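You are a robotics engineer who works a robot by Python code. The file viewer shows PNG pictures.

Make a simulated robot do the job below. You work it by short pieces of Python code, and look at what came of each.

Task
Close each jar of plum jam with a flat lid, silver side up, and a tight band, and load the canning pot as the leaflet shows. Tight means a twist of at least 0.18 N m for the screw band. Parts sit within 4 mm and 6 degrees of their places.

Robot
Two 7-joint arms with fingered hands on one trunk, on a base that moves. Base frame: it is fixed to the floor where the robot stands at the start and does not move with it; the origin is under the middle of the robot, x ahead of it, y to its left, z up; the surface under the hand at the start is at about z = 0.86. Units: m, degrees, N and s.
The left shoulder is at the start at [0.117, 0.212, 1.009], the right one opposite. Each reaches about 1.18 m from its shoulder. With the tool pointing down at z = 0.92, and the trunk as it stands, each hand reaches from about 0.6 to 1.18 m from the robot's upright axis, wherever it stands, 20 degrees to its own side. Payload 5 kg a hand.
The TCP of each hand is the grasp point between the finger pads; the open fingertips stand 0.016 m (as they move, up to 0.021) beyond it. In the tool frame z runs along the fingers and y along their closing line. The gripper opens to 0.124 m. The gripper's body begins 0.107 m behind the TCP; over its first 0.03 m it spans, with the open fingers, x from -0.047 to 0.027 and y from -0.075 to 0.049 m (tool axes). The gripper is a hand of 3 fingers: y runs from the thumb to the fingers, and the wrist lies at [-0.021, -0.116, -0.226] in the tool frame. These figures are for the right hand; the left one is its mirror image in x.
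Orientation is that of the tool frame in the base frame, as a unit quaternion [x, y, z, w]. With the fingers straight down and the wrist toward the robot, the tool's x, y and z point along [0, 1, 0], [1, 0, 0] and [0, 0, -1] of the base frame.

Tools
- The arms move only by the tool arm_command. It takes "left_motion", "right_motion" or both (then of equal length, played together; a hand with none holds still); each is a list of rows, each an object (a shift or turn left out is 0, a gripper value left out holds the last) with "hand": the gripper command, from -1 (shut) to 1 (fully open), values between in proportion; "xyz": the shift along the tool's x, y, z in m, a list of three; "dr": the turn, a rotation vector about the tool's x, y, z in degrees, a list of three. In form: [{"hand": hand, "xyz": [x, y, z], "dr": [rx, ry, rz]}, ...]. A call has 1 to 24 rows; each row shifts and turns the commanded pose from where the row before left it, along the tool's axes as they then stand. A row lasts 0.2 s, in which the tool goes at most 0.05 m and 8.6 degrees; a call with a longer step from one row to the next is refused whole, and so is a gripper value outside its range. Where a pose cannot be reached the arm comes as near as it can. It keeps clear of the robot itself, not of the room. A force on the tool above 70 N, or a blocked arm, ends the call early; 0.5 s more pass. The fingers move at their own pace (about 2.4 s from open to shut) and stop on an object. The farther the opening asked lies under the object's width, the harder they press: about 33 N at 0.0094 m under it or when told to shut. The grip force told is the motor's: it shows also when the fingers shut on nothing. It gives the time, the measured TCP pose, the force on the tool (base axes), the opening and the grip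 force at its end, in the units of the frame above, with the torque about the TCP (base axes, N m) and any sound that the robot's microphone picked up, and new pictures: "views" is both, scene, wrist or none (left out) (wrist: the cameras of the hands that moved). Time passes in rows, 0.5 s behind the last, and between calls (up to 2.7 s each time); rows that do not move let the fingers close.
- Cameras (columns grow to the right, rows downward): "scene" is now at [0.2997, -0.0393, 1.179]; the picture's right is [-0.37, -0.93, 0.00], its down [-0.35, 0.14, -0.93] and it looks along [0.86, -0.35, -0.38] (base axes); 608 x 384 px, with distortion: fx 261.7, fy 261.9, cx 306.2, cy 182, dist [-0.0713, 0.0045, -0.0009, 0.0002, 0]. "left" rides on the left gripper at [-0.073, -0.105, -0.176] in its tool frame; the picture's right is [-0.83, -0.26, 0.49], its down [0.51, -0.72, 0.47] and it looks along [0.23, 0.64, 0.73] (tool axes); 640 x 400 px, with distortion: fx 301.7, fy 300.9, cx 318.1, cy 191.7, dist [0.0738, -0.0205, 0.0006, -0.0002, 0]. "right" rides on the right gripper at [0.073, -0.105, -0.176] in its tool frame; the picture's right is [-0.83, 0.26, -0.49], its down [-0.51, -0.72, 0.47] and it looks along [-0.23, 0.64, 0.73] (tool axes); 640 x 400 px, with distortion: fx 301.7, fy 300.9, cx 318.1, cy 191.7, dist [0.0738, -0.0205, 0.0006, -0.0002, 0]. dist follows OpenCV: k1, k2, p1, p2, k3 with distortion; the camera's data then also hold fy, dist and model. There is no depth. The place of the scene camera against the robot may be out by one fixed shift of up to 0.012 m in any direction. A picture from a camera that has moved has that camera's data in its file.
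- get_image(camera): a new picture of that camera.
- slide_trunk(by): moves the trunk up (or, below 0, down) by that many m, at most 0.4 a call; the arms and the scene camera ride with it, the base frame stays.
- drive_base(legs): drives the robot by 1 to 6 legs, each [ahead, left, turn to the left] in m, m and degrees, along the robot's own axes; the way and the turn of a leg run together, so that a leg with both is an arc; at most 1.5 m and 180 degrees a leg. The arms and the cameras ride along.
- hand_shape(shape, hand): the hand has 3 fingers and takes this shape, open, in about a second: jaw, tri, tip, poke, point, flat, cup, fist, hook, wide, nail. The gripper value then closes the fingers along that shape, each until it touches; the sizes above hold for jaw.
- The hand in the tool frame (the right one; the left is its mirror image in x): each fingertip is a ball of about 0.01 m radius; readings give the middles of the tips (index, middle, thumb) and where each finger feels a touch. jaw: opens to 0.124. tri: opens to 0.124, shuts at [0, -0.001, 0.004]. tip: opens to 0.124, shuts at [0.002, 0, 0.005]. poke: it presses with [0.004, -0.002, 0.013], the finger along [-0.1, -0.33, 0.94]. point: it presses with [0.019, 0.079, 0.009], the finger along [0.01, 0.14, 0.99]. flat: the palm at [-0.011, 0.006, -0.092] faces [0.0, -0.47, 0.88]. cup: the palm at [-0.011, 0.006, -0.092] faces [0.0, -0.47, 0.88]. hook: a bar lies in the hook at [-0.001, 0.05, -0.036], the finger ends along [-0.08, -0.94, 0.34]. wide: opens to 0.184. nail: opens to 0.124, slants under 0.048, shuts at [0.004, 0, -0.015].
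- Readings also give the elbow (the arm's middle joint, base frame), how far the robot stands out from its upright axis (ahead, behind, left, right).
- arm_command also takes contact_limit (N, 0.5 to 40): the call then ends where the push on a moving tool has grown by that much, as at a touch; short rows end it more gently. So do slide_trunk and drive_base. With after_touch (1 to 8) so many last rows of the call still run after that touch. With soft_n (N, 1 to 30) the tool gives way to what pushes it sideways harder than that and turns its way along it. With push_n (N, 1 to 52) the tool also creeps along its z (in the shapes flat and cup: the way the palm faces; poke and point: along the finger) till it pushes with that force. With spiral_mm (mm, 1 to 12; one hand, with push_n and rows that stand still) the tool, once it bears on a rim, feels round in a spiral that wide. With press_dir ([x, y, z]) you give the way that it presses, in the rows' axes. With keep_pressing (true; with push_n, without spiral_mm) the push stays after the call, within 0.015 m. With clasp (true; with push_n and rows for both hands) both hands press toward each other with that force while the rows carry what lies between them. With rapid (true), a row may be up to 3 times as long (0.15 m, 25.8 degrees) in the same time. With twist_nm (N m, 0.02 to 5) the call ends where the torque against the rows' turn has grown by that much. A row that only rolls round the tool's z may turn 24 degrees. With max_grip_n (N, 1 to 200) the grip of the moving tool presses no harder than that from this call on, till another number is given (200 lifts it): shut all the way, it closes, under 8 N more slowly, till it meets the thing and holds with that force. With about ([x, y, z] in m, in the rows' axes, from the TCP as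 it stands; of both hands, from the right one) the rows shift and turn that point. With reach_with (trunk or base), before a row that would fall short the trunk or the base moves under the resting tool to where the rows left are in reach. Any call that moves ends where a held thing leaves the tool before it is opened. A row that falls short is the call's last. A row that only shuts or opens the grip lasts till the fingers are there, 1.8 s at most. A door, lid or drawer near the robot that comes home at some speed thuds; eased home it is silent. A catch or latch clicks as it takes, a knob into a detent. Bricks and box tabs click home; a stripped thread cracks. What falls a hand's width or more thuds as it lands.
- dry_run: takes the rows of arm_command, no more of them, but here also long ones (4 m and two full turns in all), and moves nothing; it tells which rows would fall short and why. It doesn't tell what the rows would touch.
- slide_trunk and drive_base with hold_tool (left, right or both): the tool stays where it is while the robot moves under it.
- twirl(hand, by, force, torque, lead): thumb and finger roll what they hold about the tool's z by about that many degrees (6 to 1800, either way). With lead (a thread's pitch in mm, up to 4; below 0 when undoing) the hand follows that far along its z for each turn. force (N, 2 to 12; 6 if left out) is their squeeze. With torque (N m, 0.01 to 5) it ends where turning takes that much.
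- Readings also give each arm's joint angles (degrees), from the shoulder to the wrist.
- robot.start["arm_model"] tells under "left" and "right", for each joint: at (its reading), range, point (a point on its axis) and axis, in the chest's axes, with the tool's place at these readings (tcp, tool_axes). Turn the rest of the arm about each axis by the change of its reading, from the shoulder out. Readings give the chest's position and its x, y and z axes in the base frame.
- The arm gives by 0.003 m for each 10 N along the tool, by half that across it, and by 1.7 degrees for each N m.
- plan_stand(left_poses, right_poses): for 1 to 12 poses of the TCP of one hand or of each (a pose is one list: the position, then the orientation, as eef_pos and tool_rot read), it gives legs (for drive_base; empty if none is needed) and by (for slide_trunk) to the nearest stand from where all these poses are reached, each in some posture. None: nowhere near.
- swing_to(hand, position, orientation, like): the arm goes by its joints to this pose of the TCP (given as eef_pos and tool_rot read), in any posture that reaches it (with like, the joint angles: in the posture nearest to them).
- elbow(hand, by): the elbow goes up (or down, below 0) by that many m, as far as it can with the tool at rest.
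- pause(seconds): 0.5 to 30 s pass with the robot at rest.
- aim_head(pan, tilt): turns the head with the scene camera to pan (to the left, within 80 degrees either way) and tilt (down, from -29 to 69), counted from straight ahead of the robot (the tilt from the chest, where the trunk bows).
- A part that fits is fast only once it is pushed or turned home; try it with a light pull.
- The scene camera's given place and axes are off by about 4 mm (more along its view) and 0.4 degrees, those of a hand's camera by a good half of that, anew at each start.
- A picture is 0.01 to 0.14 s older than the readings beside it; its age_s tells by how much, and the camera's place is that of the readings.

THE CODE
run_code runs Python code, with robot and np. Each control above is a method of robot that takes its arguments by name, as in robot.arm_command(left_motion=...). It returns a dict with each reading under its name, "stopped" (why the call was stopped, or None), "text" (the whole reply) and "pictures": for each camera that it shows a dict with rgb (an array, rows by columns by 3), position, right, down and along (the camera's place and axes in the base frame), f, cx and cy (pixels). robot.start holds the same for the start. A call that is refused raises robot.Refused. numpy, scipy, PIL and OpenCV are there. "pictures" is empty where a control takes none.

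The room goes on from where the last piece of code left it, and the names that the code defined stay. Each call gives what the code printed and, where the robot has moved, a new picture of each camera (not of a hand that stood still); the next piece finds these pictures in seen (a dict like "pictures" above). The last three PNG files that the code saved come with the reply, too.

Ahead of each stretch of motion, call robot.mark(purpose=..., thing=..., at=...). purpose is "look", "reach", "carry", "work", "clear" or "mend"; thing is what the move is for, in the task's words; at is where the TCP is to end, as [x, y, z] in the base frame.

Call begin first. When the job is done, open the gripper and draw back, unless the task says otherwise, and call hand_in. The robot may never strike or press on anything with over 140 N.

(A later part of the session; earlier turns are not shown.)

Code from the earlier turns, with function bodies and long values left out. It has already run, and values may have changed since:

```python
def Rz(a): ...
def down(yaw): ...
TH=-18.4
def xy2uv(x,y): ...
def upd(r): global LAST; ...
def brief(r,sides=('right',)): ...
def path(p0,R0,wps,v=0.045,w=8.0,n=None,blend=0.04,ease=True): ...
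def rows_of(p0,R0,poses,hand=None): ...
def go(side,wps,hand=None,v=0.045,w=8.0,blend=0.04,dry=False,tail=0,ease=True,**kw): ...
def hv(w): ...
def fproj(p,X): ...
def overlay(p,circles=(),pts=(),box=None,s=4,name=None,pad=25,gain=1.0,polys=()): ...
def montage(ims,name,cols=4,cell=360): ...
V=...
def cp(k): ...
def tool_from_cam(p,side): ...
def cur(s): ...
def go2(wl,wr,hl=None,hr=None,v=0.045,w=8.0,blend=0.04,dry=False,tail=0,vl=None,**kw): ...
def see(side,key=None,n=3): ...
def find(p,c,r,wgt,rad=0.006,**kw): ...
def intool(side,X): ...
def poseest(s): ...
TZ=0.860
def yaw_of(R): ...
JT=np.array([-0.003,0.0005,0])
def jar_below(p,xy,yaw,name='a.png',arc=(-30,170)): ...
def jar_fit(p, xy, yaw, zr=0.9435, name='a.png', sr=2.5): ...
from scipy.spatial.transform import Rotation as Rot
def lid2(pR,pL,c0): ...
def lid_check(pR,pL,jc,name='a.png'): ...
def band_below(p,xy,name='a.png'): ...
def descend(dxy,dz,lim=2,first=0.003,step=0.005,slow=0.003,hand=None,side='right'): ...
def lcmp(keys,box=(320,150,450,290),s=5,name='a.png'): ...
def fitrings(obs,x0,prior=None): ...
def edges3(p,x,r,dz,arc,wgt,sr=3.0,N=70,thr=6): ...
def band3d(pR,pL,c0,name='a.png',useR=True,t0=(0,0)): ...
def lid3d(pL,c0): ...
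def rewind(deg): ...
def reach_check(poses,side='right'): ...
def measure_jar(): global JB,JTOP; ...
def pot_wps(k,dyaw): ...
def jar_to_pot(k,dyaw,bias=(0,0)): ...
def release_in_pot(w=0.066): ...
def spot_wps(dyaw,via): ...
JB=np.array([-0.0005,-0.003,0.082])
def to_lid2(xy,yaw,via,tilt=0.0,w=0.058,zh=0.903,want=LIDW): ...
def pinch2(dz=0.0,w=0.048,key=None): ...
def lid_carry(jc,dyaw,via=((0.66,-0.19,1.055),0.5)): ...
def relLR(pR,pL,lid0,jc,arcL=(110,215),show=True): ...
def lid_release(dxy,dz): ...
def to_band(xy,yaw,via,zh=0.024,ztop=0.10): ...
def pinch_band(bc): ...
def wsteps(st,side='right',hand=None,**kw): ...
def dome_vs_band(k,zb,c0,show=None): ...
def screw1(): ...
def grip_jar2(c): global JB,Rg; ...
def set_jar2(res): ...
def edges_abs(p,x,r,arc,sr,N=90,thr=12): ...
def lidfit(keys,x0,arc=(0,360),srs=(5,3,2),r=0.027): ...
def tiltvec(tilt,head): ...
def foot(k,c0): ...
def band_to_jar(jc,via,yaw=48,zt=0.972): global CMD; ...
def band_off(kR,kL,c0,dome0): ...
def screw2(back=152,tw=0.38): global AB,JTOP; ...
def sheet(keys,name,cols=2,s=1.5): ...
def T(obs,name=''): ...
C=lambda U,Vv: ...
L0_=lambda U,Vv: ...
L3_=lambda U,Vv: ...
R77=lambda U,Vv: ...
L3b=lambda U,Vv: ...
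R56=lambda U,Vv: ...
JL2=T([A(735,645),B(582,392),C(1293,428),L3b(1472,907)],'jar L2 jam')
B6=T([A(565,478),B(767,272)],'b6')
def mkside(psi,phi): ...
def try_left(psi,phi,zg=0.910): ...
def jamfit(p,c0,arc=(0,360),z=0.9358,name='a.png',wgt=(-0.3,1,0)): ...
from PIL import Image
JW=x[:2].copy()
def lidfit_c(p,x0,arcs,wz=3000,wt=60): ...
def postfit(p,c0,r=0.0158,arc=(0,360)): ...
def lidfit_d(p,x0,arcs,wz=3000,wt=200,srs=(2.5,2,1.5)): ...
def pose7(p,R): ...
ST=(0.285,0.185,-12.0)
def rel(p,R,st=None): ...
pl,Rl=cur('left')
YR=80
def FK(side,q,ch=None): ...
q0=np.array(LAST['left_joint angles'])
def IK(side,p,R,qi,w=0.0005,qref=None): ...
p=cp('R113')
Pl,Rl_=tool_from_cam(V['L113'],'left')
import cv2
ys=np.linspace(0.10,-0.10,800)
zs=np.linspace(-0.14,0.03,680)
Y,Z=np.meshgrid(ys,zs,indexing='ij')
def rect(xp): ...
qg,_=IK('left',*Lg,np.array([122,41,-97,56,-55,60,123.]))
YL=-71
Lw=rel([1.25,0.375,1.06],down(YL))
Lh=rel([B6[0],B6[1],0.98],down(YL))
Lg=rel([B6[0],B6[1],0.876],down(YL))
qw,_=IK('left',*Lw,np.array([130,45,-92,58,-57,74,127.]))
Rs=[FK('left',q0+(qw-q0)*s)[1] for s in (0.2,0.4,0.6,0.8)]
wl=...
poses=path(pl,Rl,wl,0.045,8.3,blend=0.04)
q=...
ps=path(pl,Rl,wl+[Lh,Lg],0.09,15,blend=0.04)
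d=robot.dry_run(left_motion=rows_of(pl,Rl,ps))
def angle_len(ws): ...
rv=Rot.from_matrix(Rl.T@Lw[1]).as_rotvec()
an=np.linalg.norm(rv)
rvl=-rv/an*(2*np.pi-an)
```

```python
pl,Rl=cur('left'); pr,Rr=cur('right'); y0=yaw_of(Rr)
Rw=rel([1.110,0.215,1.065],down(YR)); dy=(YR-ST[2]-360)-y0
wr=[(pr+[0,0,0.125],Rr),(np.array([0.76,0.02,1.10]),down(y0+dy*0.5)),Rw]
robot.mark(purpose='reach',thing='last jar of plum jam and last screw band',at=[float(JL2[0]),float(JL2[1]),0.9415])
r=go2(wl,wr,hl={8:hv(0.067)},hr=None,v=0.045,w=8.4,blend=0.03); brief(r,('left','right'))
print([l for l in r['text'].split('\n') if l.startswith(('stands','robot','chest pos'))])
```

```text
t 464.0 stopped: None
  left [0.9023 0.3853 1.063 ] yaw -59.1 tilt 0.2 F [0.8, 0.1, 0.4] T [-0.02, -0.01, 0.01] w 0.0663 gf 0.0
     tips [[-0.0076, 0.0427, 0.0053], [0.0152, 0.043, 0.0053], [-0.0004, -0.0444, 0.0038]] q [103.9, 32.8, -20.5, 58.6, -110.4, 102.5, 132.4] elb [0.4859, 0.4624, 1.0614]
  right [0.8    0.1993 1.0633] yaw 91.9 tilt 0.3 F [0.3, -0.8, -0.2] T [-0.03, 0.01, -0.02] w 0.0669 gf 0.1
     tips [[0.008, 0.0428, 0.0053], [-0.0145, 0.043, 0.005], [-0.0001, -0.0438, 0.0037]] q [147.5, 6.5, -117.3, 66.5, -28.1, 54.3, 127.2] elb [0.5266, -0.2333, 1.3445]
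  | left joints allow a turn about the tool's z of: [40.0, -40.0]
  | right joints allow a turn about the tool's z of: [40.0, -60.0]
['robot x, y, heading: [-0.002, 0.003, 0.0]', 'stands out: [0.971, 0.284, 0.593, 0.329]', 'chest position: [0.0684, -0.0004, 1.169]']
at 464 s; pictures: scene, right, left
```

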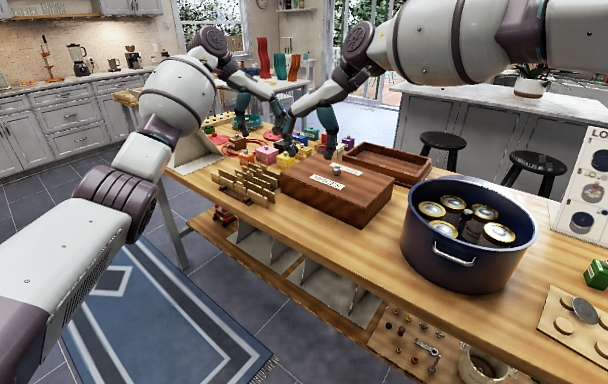

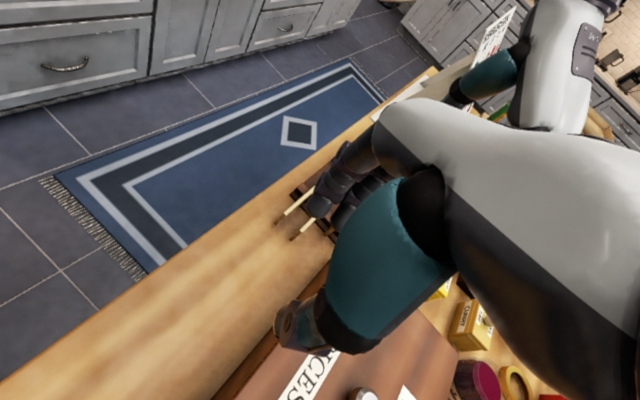

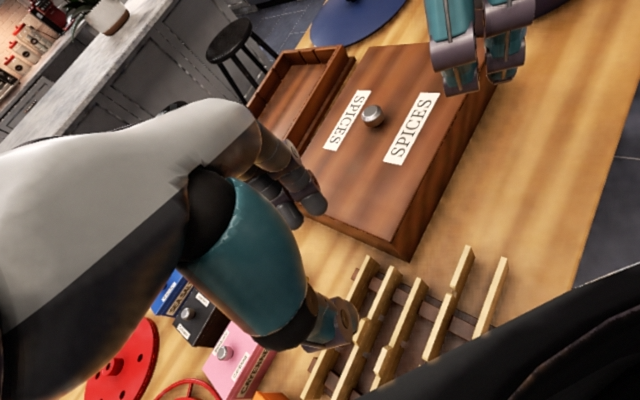

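```python
r=upd(robot.drive_base(legs=[[0.2664,0.211,-12.0]])); brief(r,('left','right'))
print([l for l in r['text'].split('\n') if l.startswith(('stands','robot','chest pos'))])
pL=see('left','L120'); pR=see('right','R120'); pS=see('scene','S120')
print(cur('left')[0],cur('right')[0])
```

```text
t 466.9 stopped: None
  left [1.2437 0.3699 1.0606] yaw -71.4 tilt 0.0 F [0.3, 0.2, 0.0] T [-0.03, 0.0, 0.0] w 0.0663 gf 0.1
     tips [[-0.0076, 0.0427, 0.0053], [0.0152, 0.043, 0.0053], [-0.0004, -0.0444, 0.0038]] q [103.8, 32.8, -20.5, 58.8, -110.4, 102.5, 132.5] elb [0.8518, 0.5321, 1.0581]
  right [1.1052 0.2117 1.0623] yaw 79.9 tilt 0.4 F [0.3, 0.5, -1.0] T [0.0, -0.03, 0.0] w 0.0669 gf 0.0
     tips [[0.008, 0.0428, 0.0053], [-0.0145, 0.043, 0.005], [-0.0001, -0.0438, 0.0037]] q [147.5, 6.5, -117.3, 66.5, -28.1, 54.3, 127.1] elb [0.7457, -0.1568, 1.3452]
['robot x, y, heading: [0.2803, 0.1804, -12.4]', 'stands out: [0.972, 0.284, 0.593, 0.329]', 'chest position: [0.3479, 0.1685, 1.1692]']
[1.24421332 0.3701447  1.05993297] [1.10487614 0.21247946 1.06186206]
at 467 s; pictures: scene, right, left
```

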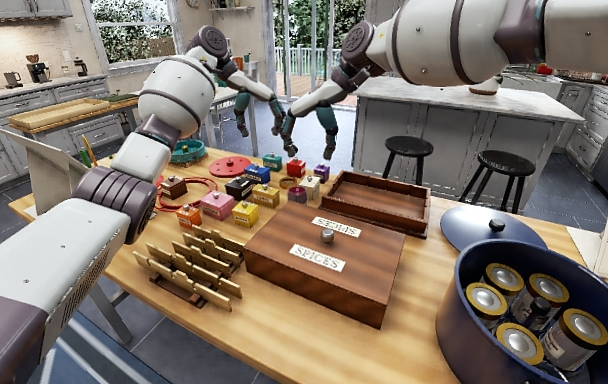

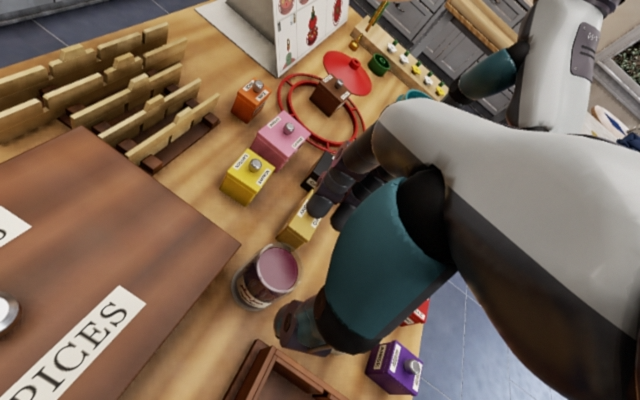

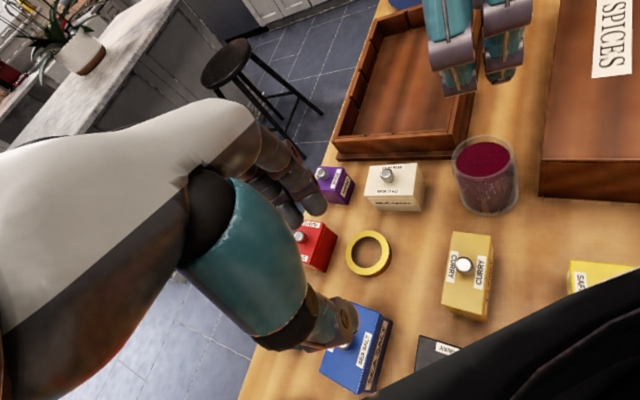

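```python
jR=jamfit(pR,JL2,name=None,wgt=(-1,-1,-1)) if False else None
xR,mR=jar_below(pR,JL2[:2],80,name='b.png',arc=(0,360)); print('R',xR.round(4),mR)
xL=jamfit(pL,JL2,name='c.png')
f=find(pL,np.r_[B6[:2],0.873],0.0214,(1,1,0),rad=0.008); b6=np.array(f[0]); print('band',b6.round(4),np.round(f[1],4),xy2uv(*b6[:2]))
# rectified view at the tins' top level
def rectuv(p,z,u0=0.92,u1=1.28,v0=0.48,v1=0.84,n=900):
    U,W=np.meshgrid(np.linspace(u1,u0,n),np.linspace(v1,v0,n),indexing='ij')
    c,s=np.cos(np.radians(TH)),np.sin(np.radians(TH))
    X=np.stack([c*U-s*W,s*U+c*W,np.full(U.shape,z)],-1).reshape(-1,3)
    uv=fproj(p,X).reshape(n,n,2).astype(np.float32); im=cv2.remap(p['rgb'],uv[...,0],uv[...,1],cv2.INTER_CUBIC).copy()
    topx=lambda u,v:(int((v1-v)/(v1-v0)*(n-1)),int((u1-u)/(u1-u0)*(n-1)))
    return im,topx
def handfoot(im,topx,c,yaw,col=(0,255,0)):
    th=np.radians(yaw-TH); e=np.array([np.cos(th),np.sin(th)]); n_=np.array([-e[1],e[0]]); cu=np.array(xy2uv(*c[:2]))
    for poly in ([(-.024,.034),(.024,.034),(.024,.074),(-.024,.074)],[(-.017,-.034),(.009,-.034),(.009,-.07),(-.017,-.07)]):
        cv2.polylines(im,[np.array([topx(*(cu+x*n_+y*e)) for x,y in poly])],True,col,1)
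    cv2.circle(im,topx(*cu),int(0.03/0.36*900),col,1)
ims=[]
for z in (0.910,0.860):
    im,topx=rectuv(pL,z); handfoot(im,topx,b6,-71); ims.append(im)
Image.fromarray(np.hstack(ims)).save('a.png')
```

```text
R [1.1246 0.2464 0.9355] 0.3632383739746053
jam [1.123  0.2419 0.9311] 5.91 90
band [1.278  0.2998 0.873 ] 0.0216 [1.11804569 0.68785733]
at 467 s; pictures: b.png, c.png, a.png
```

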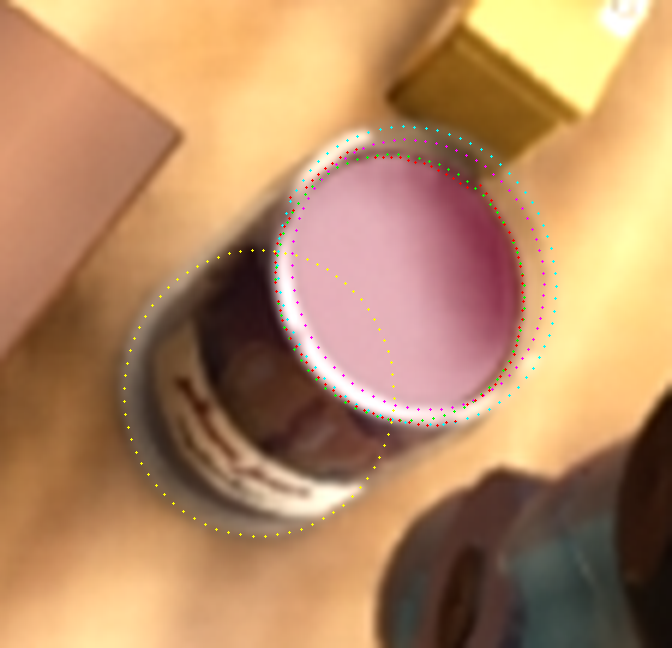

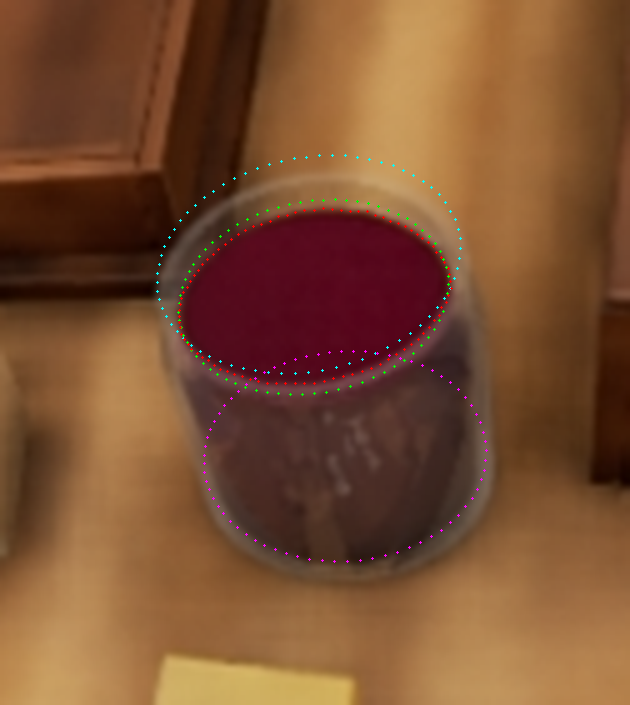

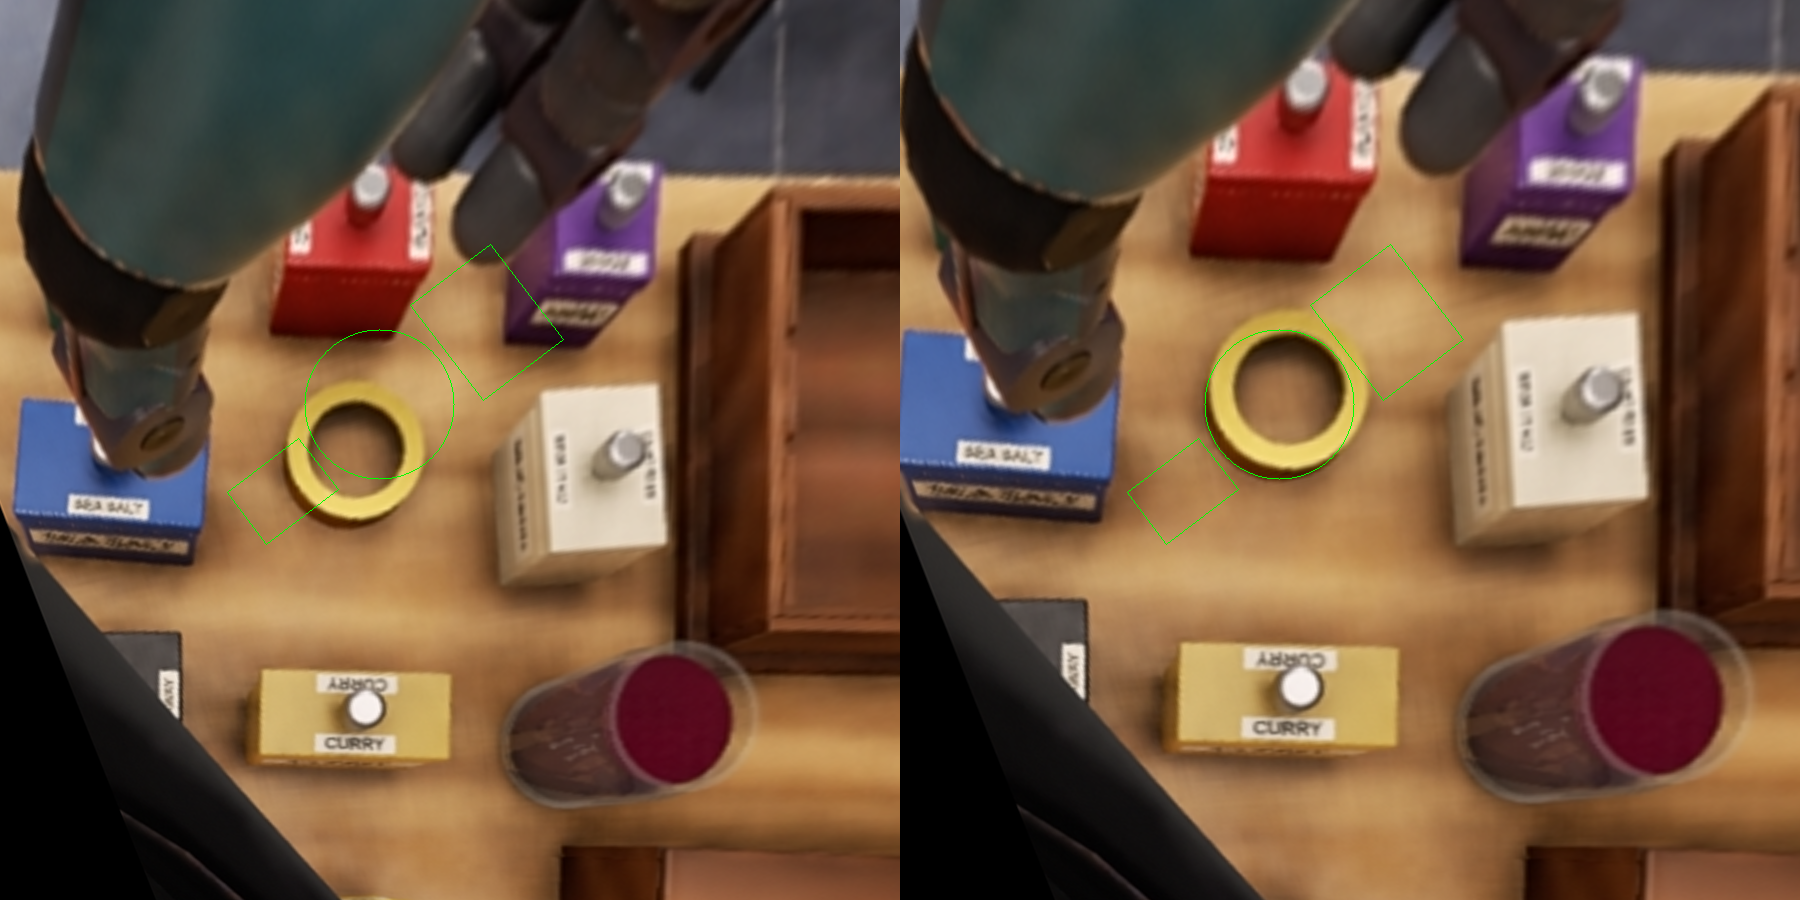

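```python
J6=xR[:2].copy(); Rj=down(80); tj=np.r_[J6,0.9415]-Rj@JT
robot.mark(purpose='reach',thing='jar of plum jam',at=tj.tolist())
r=go('right',[(tj+[0,0,0.075],Rj),(tj+[0,0,0.034],Rj)],v=0.025,blend=0.02); brief(r)
p=see('right','R121'); x=jar_fit(p,J6,80); print(x, intool('right',x[0]).round(4),'res',(tj+[0,0,0.034]-poseest('right')[0]).round(4))
x2,m=jar_below(p,J6,80,name='b.png'); print(x2.round(4),m)
```

```text
t 468.4 stopped: None
  right [1.12   0.248  0.9766] yaw 79.8 tilt 0.1 F [0.3, 0.0, -0.6] T [0.02, -0.05, 0.01] w 0.0669 gf 0.0
     tips [[0.008, 0.0428, 0.0053], [-0.0145, 0.043, 0.005], [-0.0001, -0.0438, 0.0037]] q [141.1, 2.2, -118.5, 63.3, -29.9, 49.5, 125.8] elb [0.7723, -0.1286, 1.2943]
  | right joints allow a turn about the tool's z of: [40.0, -50.0]
(array([1.12465135, 0.24632535, 0.9435    ]), 0.12, 40, 28) [-0.0047 -0.0012  0.0321] res [ 0.0014 -0.0018 -0.0006]
[1.125  0.2465 0.9355] 0.24805737924030488
at 468 s; pictures: scene, right, a.png, b.png
```

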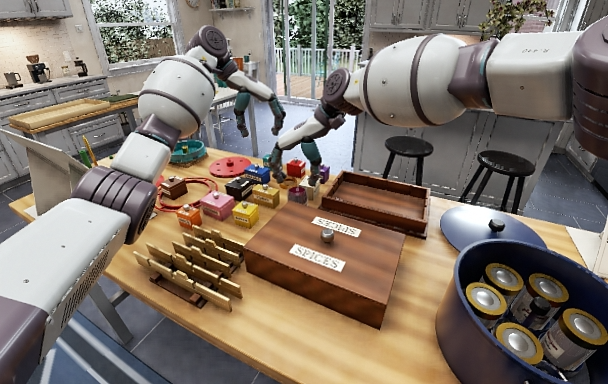

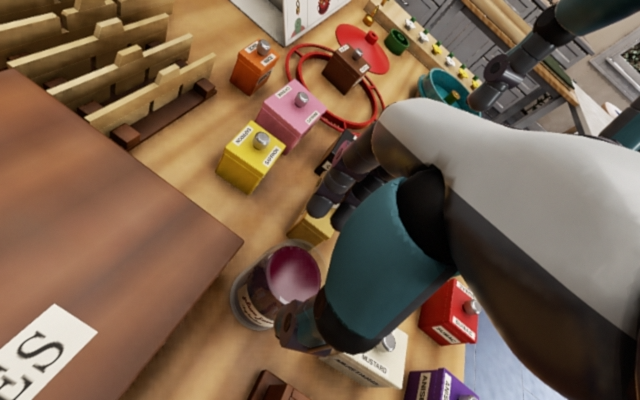

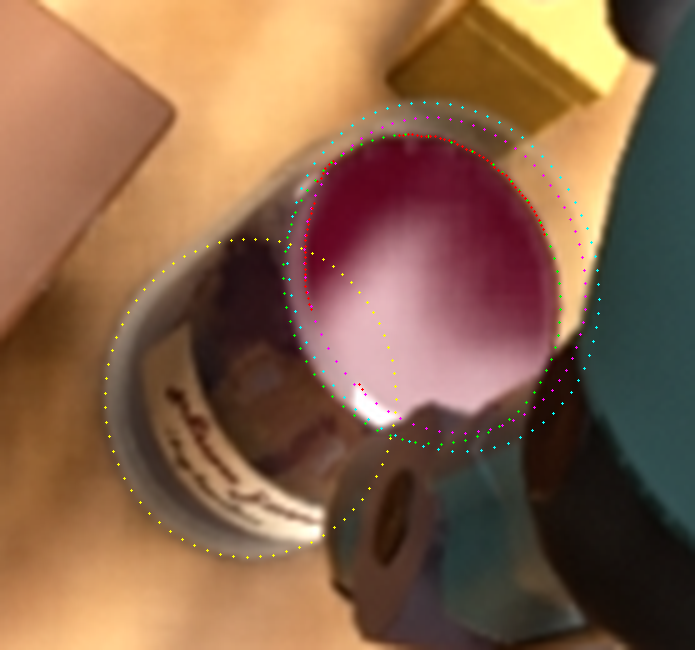

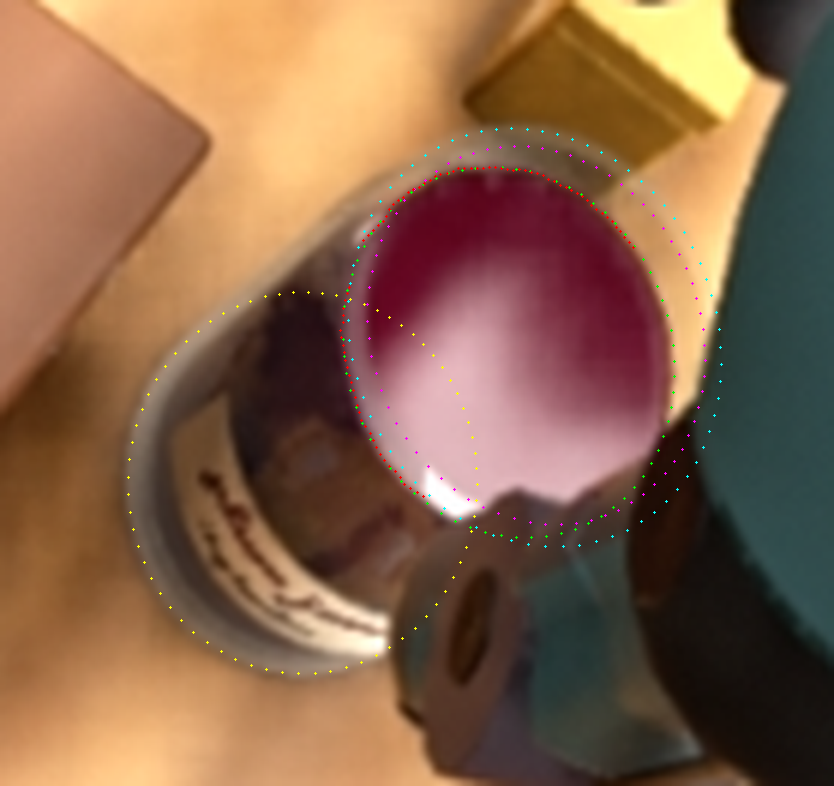

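```python
pe,_=poseest('right')
r=descend(np.array([0.0003,-0.0002]),pe[2]-0.9420,lim=2)
p=see('right','R122'); x=jar_fit(p,J6,80); jt=intool('right',x[0]); print(x,jt.round(4))
if not r['stopped'] and abs(jt[0]+0.003)<0.003 and abs(jt[1])<0.003: grip_jar2(jt)
```

```text
t 470.5 stopped: None
  right [1.1221 0.2459 0.9422] yaw 79.8 tilt 0.1 F [-0.3, -0.4, 0.9] T [-0.02, 0.01, 0.02] w 0.0669 gf 0.0
     tips [[0.008, 0.0428, 0.0053], [-0.0145, 0.043, 0.005], [-0.0001, -0.0438, 0.0037]] q [138.7, 2.0, -119.0, 63.0, -30.7, 47.9, 124.7] elb [0.7786, -0.1261, 1.2753]
  | right joints allow a turn about the tool's z of: [40.0, -50.0]
(array([1.12589642, 0.24695943, 0.9435    ]), 0.13, 34, 37) [-0.0026  0.0012  0.0014]
t 472.8 stopped: None
  right [1.1217 0.246  0.9421] yaw 79.8 tilt 0.2 F [0.8, 2.1, -0.1] T [0.03, -0.02, -0.01] w 0.044 gf 12.0
     tips [[0.0098, 0.0317, 0.0052], [-0.0146, 0.0308, 0.0046], [-0.0001, -0.0367, 0.0037]] q [138.8, 2.1, -119.1, 63.2, -30.7, 47.7, 124.8] elb [0.7763, -0.1259, 1.2755]
  | left_mean force: [-0.01, -0.06, -0.02]
  | right_mean force: [0.27, 0.7, 0.03]
  | right_touch: [[0.008, 0.0249, 0.0048], [-0.0121, 0.0234, 0.0063], [0.0008, -0.0287, 0.0044]]
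  | right joints allow a turn about the tool's z of: [40.0, -50.0]
touch circle [-0.0002 -0.0013] 0.0274
JB [-0.0014 -0.      0.0845]
at 473 s; pictures: scene, right, a.png
```

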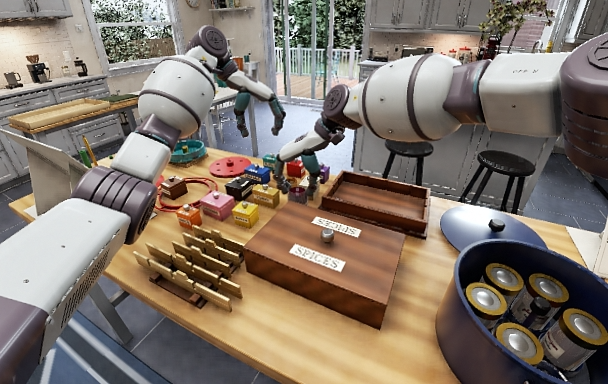

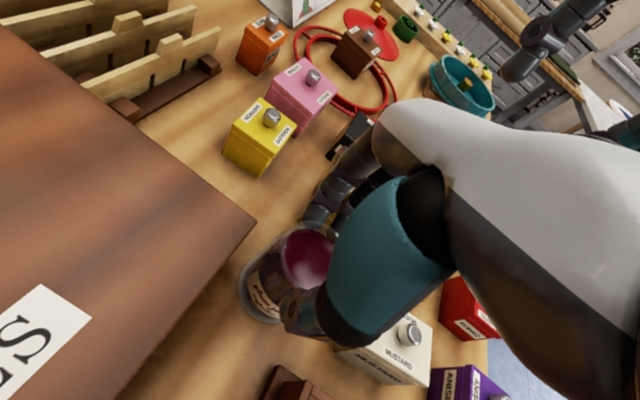

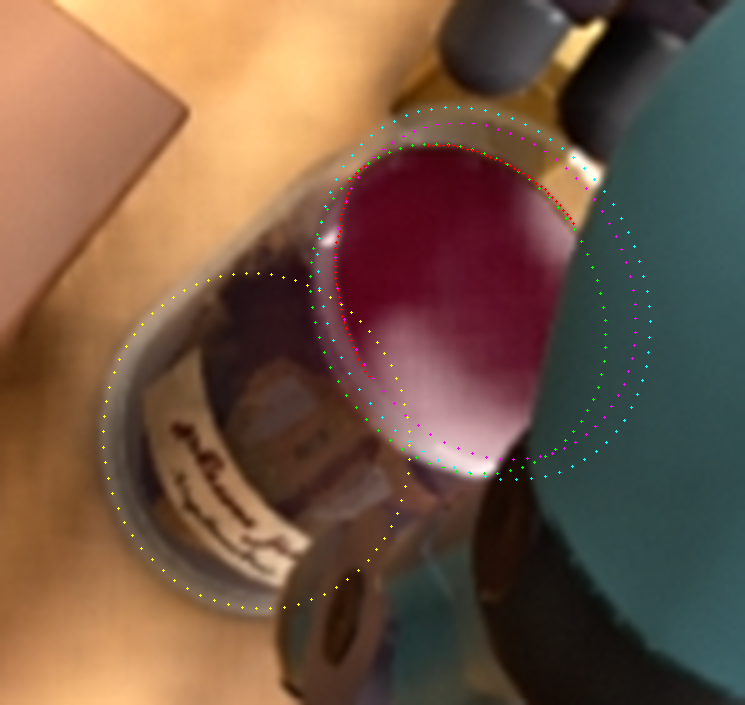

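```python
BTL=np.array([0.0040,0.0,0.0038]); YL=-71.5; Rb=down(YL); tb=np.r_[b6[:2],0.873]-Rb@BTL
robot.mark(purpose='reach',thing='screw band',at=tb.tolist())
r=upd(robot.elbow(hand='left',by=0.12)); brief(r,('left',))
pl,Rl=cur('left'); pr,Rr=cur('right')
wl=[(np.r_[tb[:2]+[-0.004,0.012],1.04],Rb),(np.r_[tb[:2],0.99],Rb),(np.r_[tb[:2],0.932],Rb)]
wr=[(pr+[0,0,0.115],Rr),(np.array([0.995,0.152,1.085]),Rz(12)@Rr)]
d=go2(wl,wr,v=0.032,blend=0.025,dry=True)
```

```text
t 475.0 stopped: None
  left [1.2421 0.369  1.0617] yaw -71.4 tilt 0.0 F [-0.1, -0.7, 0.8] T [-0.01, 0.01, 0.02] w 0.0663 gf 0.0
     tips [[-0.0076, 0.0427, 0.0053], [0.0152, 0.043, 0.0053], [-0.0004, -0.0444, 0.0038]] q [123.8, 47.3, -74.1, 58.9, -70.8, 79.7, 132.6] elb [0.819, 0.6195, 1.1773]
  | right_touch: [[0.0081, 0.0244, 0.0042], [-0.0126, 0.0231, 0.0065], [0.0006, -0.0285, 0.0036]]
10 rows
every row is in reach
left fingertips at the last pose, as now bent (base frame): [[1.279, 0.255, 0.927], [1.301, 0.263, 0.927], [1.259, 0.341, 0.928]]
right fingertips at the last pose, as now bent (base frame): [[0.984, 0.183, 1.078], [1.008, 0.182, 1.078], [0.994, 0.117, 1.08]]
at 475 s; pictures: scene
```

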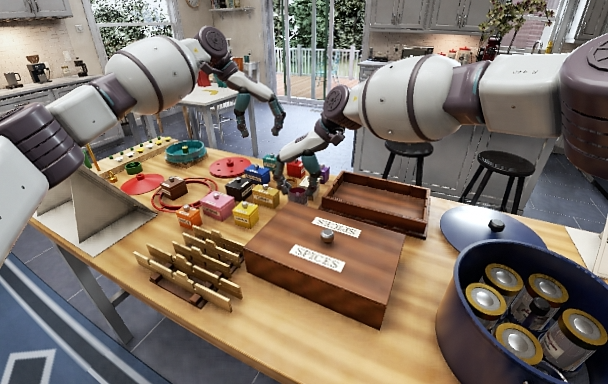

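```python
pl,Rl=cur('left'); pr,Rr=cur('right')
robot.mark(purpose='carry',thing='jar of plum jam (right hand); the left hand reaches for the screw band',at=[0.742,0.126,0.945])
pa=pr+[0,0,0.004]
PR=[(pa,Rr)]+path(pa,Rr,wr,0.032,8,blend=0.022); PL=path(pl,Rl,wl,0.02,8,n=len(PR),blend=0.025)
r=upd(robot.arm_command(left_motion=rows_of(pl,Rl,PL),right_motion=rows_of(pr,Rr,PR))); brief(r,('left','right'))
pL=see('left','L123'); pR=see('right','R123')
f=find(pL,np.r_[b6[:2],0.873],0.0214,(1,1,0),rad=0.006); b6b=np.array(f[0]); print('band',b6b.round(4),np.round(f[1],4),'in tool',intool('left',b6b).round(4),'res',(wl[-1][0]-poseest('left')[0]).round(4))
overlay(pL,circles=[(b6b,0.0214),(b6b,0.030),(np.r_[b6b[:2],0.860],0.030)],s=5,pad=50,name='a.png',gain=1.2)
```

```text
t 478.1 stopped: None
  left [1.2725 0.2972 0.9334] yaw -71.4 tilt 0.0 F [0.9, -0.1, 0.2] T [0.05, -0.02, -0.01] w 0.0663 gf 0.1
     tips [[-0.0076, 0.0427, 0.0053], [0.0152, 0.043, 0.0053], [-0.0004, -0.0444, 0.0038]] q [116.6, 40.8, -77.2, 54.9, -71.3, 69.5, 130.1] elb [0.8417, 0.5705, 1.1255]
  right [0.9937 0.1536 1.0849] yaw 91.7 tilt 0.3 F [0.5, -0.3, -3.2] T [0.01, -0.03, 0.0] w 0.0445 gf 12.0
     tips [[0.009, 0.0303, 0.0051], [-0.0152, 0.0302, 0.0057], [-0.0003, -0.0347, 0.0034]] q [151.9, 19.7, -114.6, 86.5, -29.5, 55.9, 121.6] elb [0.6916, -0.2556, 1.3731]
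  | right_touch: [[0.0083, 0.0239, 0.0052], [-0.0129, 0.0232, 0.006], [0.0014, -0.0279, 0.0045]]
  | left joints allow a turn about the tool's z of: [30.0, -30.0]
  | right joints allow a turn about the tool's z of: [40.0, -320.0]
band [1.2778 0.3002 0.873 ] 0.0217 in tool [ 0.0044 -0.0006  0.0596] res [ 0.0009  0.0008 -0.001 ]
at 478 s; pictures: scene, right, left, a.png
```

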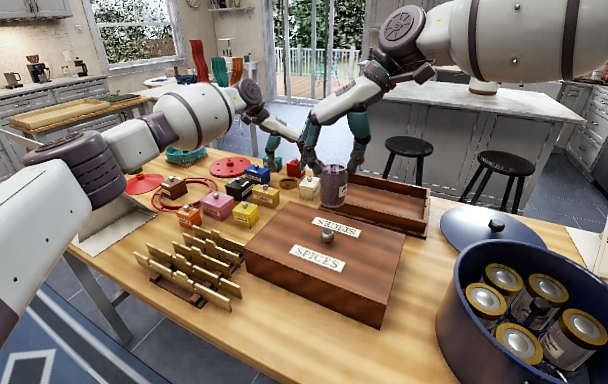

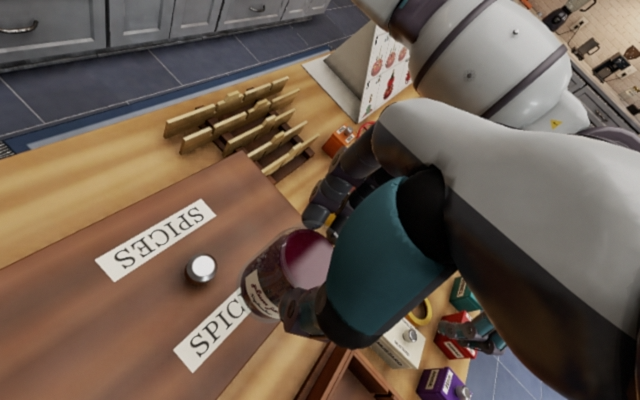

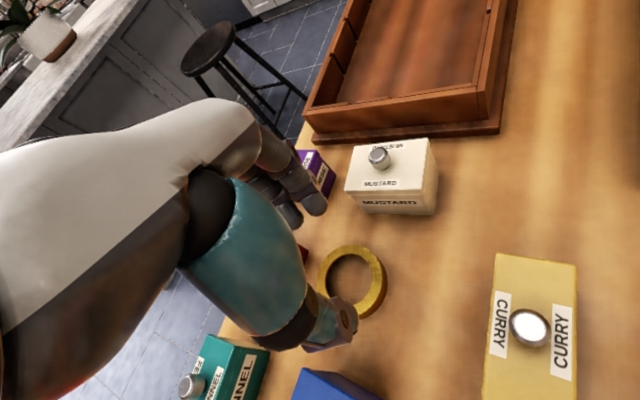

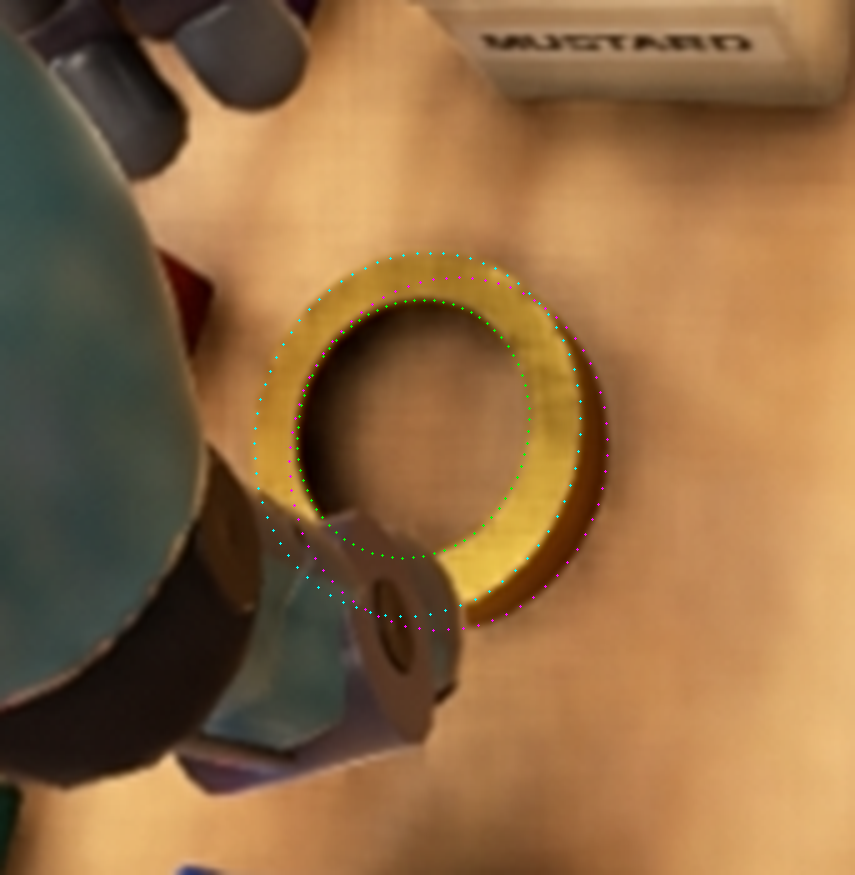

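```python
robot.mark(purpose='reach',thing='screw band',at=tb.tolist())
pe,_=poseest('left')
r=descend(np.array([0.0,0.0]),pe[2]-0.8735,lim=2,slow=0.008,side='left')
pL=see('left','L124'); b6c=band_below(pL,b6b); print(intool('left',b6c).round(4))
```

```text
t 481.7 stopped: stopped in row 14 (left hand): the force on the tool changed by as much as was asked; the commanded pose now lies on the row's line, as far along as the tool got
  left [1.2739 0.2968 0.8766] yaw -71.4 tilt 0.0 F [0.4, 0.3, 1.8] T [-0.05, -0.05, 0.0] w 0.0662 gf 0.0
     tips [[-0.0076, 0.0427, 0.0053], [0.0152, 0.043, 0.0053], [-0.0004, -0.0444, 0.0038]] q [112.6, 40.3, -77.0, 54.0, -71.4, 66.3, 127.6] elb [0.8418, 0.5675, 1.1012]
  | left_touch: [-, [0.0105, 0.0416, 0.0152], -]
  | right_touch: [[0.0076, 0.0231, 0.0047], [-0.012, 0.0227, 0.0058], [0.0025, -0.0279, 0.0035]]
  | left joints allow a turn about the tool's z of: [30.0, -30.0]
  | stopped in row 14 (left hand): the force on the tool changed by as much as was asked; the commanded pose now lies on the row's line, as far along as the tool got
band [1.2777 0.3    0.873 ] 0.0214
[ 0.0029 -0.0008  0.0022]
at 482 s; pictures: scene, left, a.png
```

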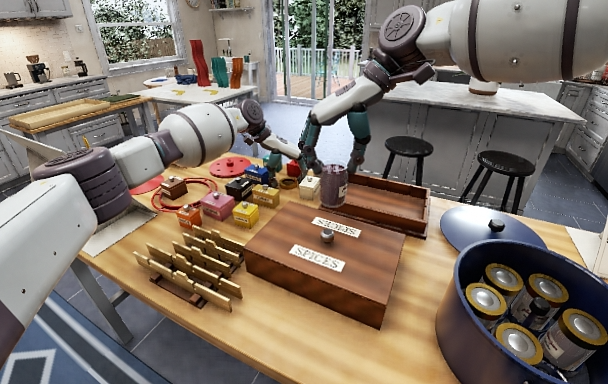

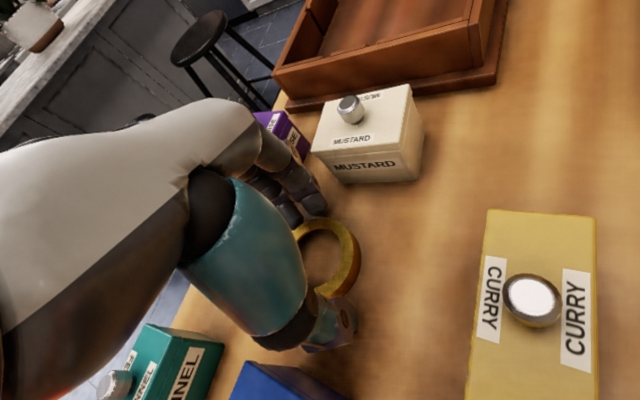

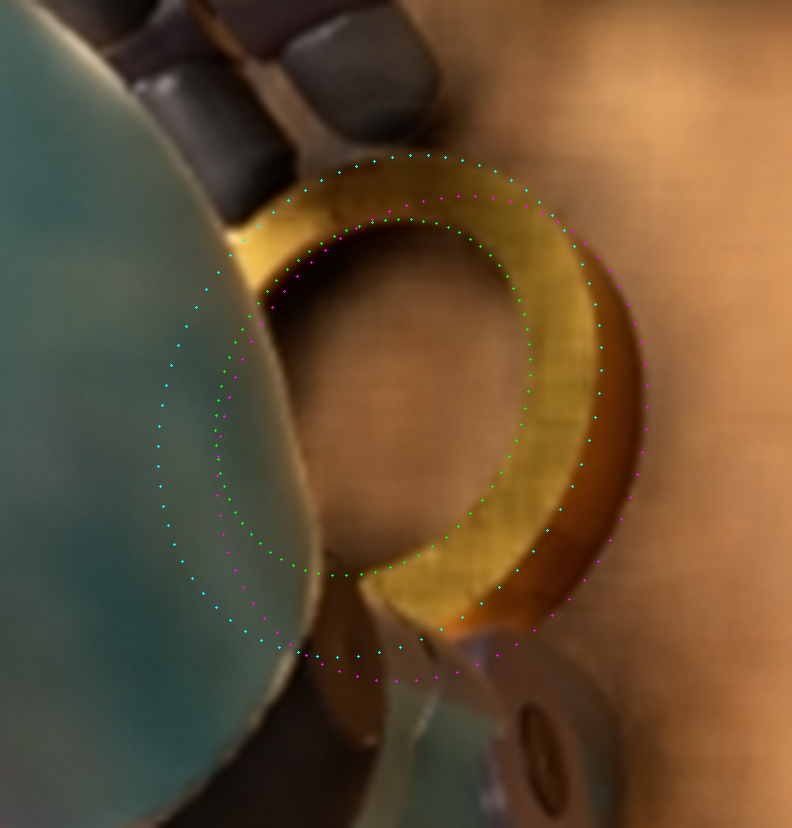

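```python
r=upd(robot.arm_command(left_motion=[{'hand':hv(0.048),'xyz':[-0.0004,0,-0.0004]},{'xyz':[0,0,0]},{'xyz':[0,0,0]},{'xyz':[0,0,0]},{'xyz':[0,0,0]}],max_grip_n=3)); brief(r,('left','right'))
pL=see('left','L125'); b6d=band_below(pL,b6c); BTL=intool('left',b6d); print(BTL.round(4))
```

```text
t 483.4 stopped: None
  left [1.2731 0.2987 0.8776] yaw -71.4 tilt 0.2 F [0.5, -0.6, 2.6] T [-0.05, 0.01, 0.03] w 0.0529 gf 3.3
     tips [[-0.0079, 0.0357, 0.0056], [0.0148, 0.0369, 0.0048], [-0.0012, -0.0377, 0.0048]] q [112.6, 40.5, -77.0, 54.3, -71.4, 66.2, 127.8] elb [0.8421, 0.57, 1.1029]
  right [0.9935 0.1537 1.085 ] yaw 91.7 tilt 0.3 F [1.0, 0.5, -4.3] T [-0.01, 0.0, 0.01] w 0.0447 gf 12.3
     tips [[0.0089, 0.0316, 0.0049], [-0.0152, 0.0302, 0.0057], [0.0012, -0.0362, 0.0021]] q [151.9, 19.6, -114.6, 86.5, -29.5, 55.9, 121.5] elb [0.6916, -0.2556, 1.3731]
  | left_mean force: [-0.29, 0.17, 1.45]
  | left_touch: [[-0.0062, 0.0285, 0.0062], [0.0129, 0.0307, 0.0085], [0.0004, -0.0294, 0.0041]]
  | right_mean force: [-0.13, 0.06, -3.55]
  | right_touch: [[0.007, 0.0237, 0.0047], [-0.0114, 0.0231, 0.0055], [0.0009, -0.0281, 0.0046]]
  | left joints allow a turn about the tool's z of: [30.0, -30.0]
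band [1.2758 0.3012 0.873 ] 0.0209
[ 0.0028 -0.0022  0.0021]
at 483 s; pictures: scene, left, a.png
```

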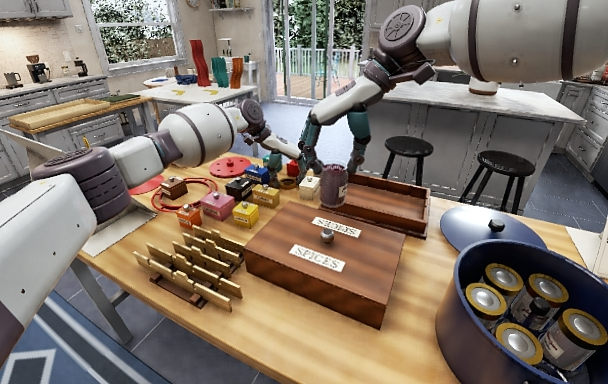

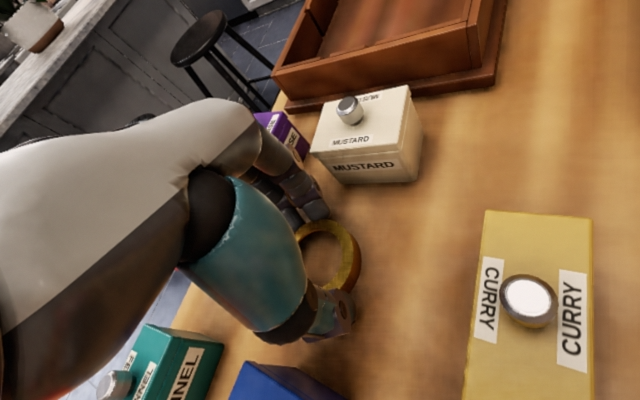

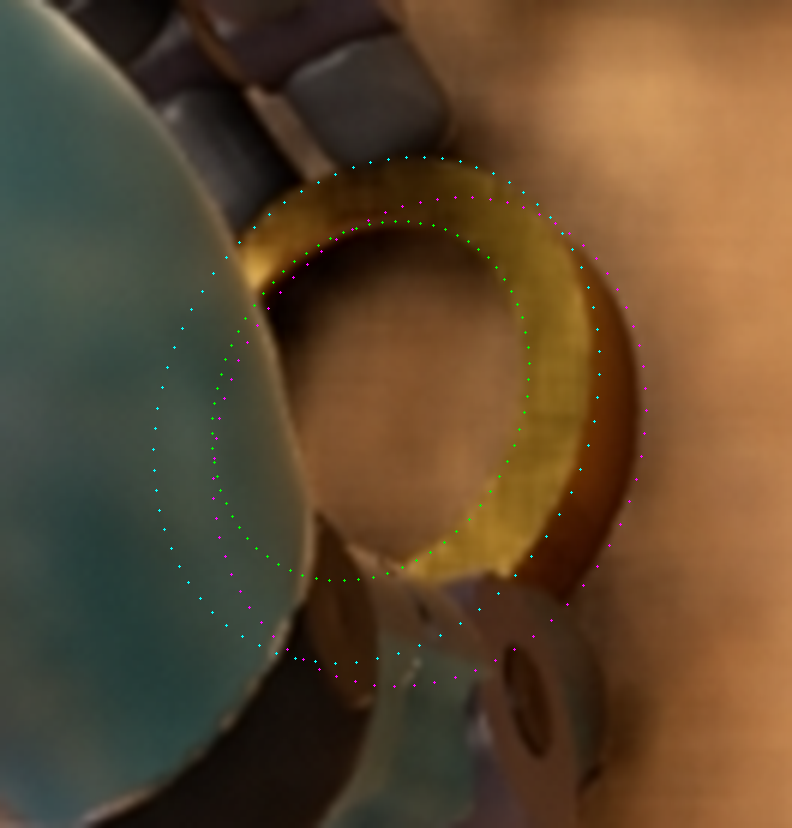

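```python
robot.mark(purpose='carry',thing='screw band',at=[0.742,0.126,0.958])
pl,Rl=cur('left')
rows=[{'xyz':(Rl.T@np.array([0,0,d_])).tolist()} for d_ in (0.003,0.008,0.015,0.022,0.028,0.03,0.028,0.02,0.01)]
r=upd(robot.arm_command(left_motion=rows)); brief(r,('left',))
pL=see('left','L126')
ok=(not r['stopped']) and r['left_gripper_width']>0.051
if ok:
    robot.mark(purpose='carry',thing='jar of plum jam and screw band, to the work spot',at=[0.742,0.126,1.085])
    r=upd(robot.drive_base(legs=[[-0.2194,-0.2053,12.4]])); brief(r,('left','right'))
    print([l for l in r['text'].split('\n') if l.startswith(('stands','robot','chest pos'))])
Image.fromarray(pL['rgb']).save('a.png')
```

```text
t 485.6 stopped: None
  left [1.2743 0.295  1.0409] yaw -71.4 tilt 0.0 F [-0.3, -0.1, -0.4] T [0.02, 0.0, -0.02] w 0.0533 gf 3.0
     tips [[-0.0079, 0.0357, 0.0056], [0.016, 0.0379, 0.0052], [0.0002, -0.0381, 0.0036]] q [123.5, 39.2, -75.5, 52.3, -71.9, 76.8, 132.9] elb [0.8484, 0.5594, 1.175]
  | left_touch: [[-0.0046, 0.0281, 0.0047], [0.0145, 0.0286, 0.0052], [0.0011, -0.0293, 0.0044]]
  | right_touch: [[0.0068, 0.0236, 0.0051], [-0.0121, 0.0229, 0.0056], [0.0008, -0.0278, 0.0043]]
  | left joints allow a turn about the tool's z of: [30.0, -30.0]
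t 487.9 stopped: None
  left [0.9853 0.3194 1.0421] yaw -59.0 tilt 0.2 F [-0.7, -0.4, -0.1] T [0.01, -0.01, 0.0] w 0.0533 gf 3.5
     tips [[-0.0079, 0.0357, 0.0056], [0.016, 0.0379, 0.0052], [0.0002, -0.0381, 0.0036]] q [123.5, 39.2, -75.5, 52.4, -71.9, 76.7, 132.9] elb [0.5128, 0.4901, 1.1765]
  right [0.7406 0.1204 1.0858] yaw 104.1 tilt 0.3 F [-0.7, 0.1, -3.2] T [-0.01, -0.05, -0.03] w 0.0447 gf 12.2
     tips [[0.0089, 0.0316, 0.0049], [-0.0152, 0.0302, 0.0057], [0.0012, -0.0362, 0.0021]] q [151.9, 19.7, -114.7, 86.5, -29.5, 55.8, 121.5] elb [0.5352, -0.3395, 1.3724]
  | left_touch: [[-0.0052, 0.0281, 0.005], [0.0134, 0.0295, 0.0052], [0.0018, -0.0294, 0.0041]]
  | right_touch: [[0.0073, 0.0236, 0.0055], [-0.0122, 0.0219, 0.0063], [0.0023, -0.0284, 0.0043]]
['robot x, y, heading: [0.0351, 0.0041, 0.4]', 'stands out: [1.014, 0.285, 0.58, 0.435]', 'chest position: [0.1045, -0.0019, 1.1708]']
at 488 s; pictures: scene, right, left, a.png
```

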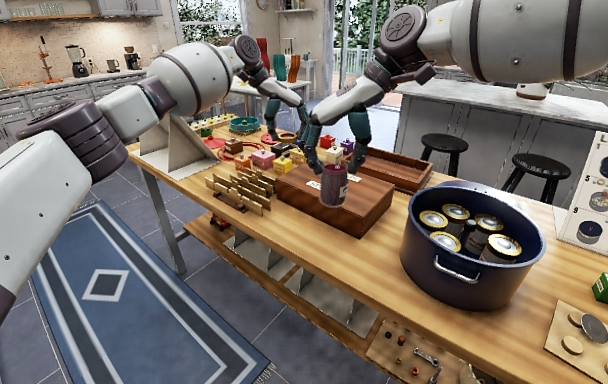

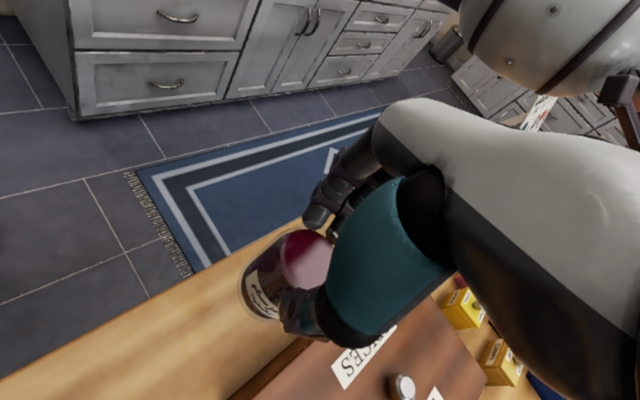

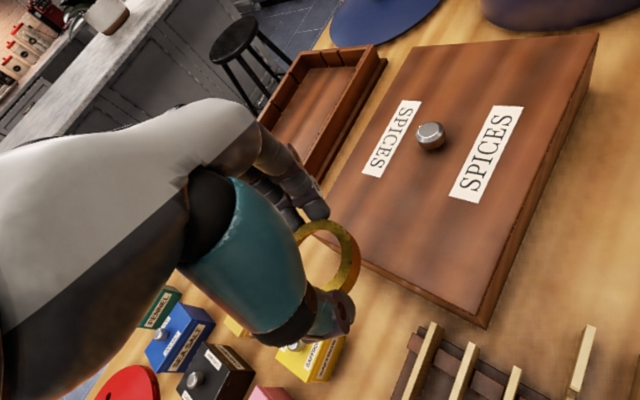

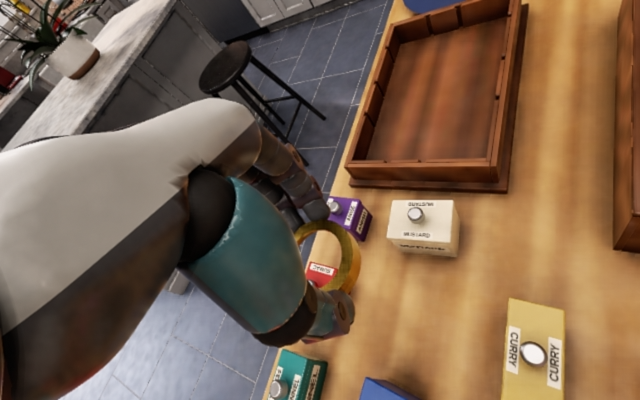

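```python
pS=see('scene','S127'); pR=see('right','R127'); p0,R0=cur('right'); b=p0+R0@JB
x=jar_fit(pR,b[:2],104,zr=b[2]+0.0835,name=None); print(x,intool('right',x[0]).round(4),b.round(4))
A=overlay(pR,circles=[(x[0],0.0265),(x[0]-[0,0,0.0825],0.029),(x[0]-[0,0,0.008],0.024)],s=5,pad=20,gain=1.5)
B=overlay(pS,circles=[(b+[0,0,0.0835],0.0265),(b+[0,0,0.001],0.029),((0.7768,-0.169,0.995),0.130),(np.r_[JW,TZ],0.029)],s=4,pad=15,gain=1.1)
montage([A,B],'a.png',2,850)
```

```text
(array([0.74276282, 0.11946853, 1.08595358]), 0.09, 26, 32) [-0.002  -0.0007  0.001 ] [0.7423 0.1204 1.0025]
at 488 s; pictures: a.png
```

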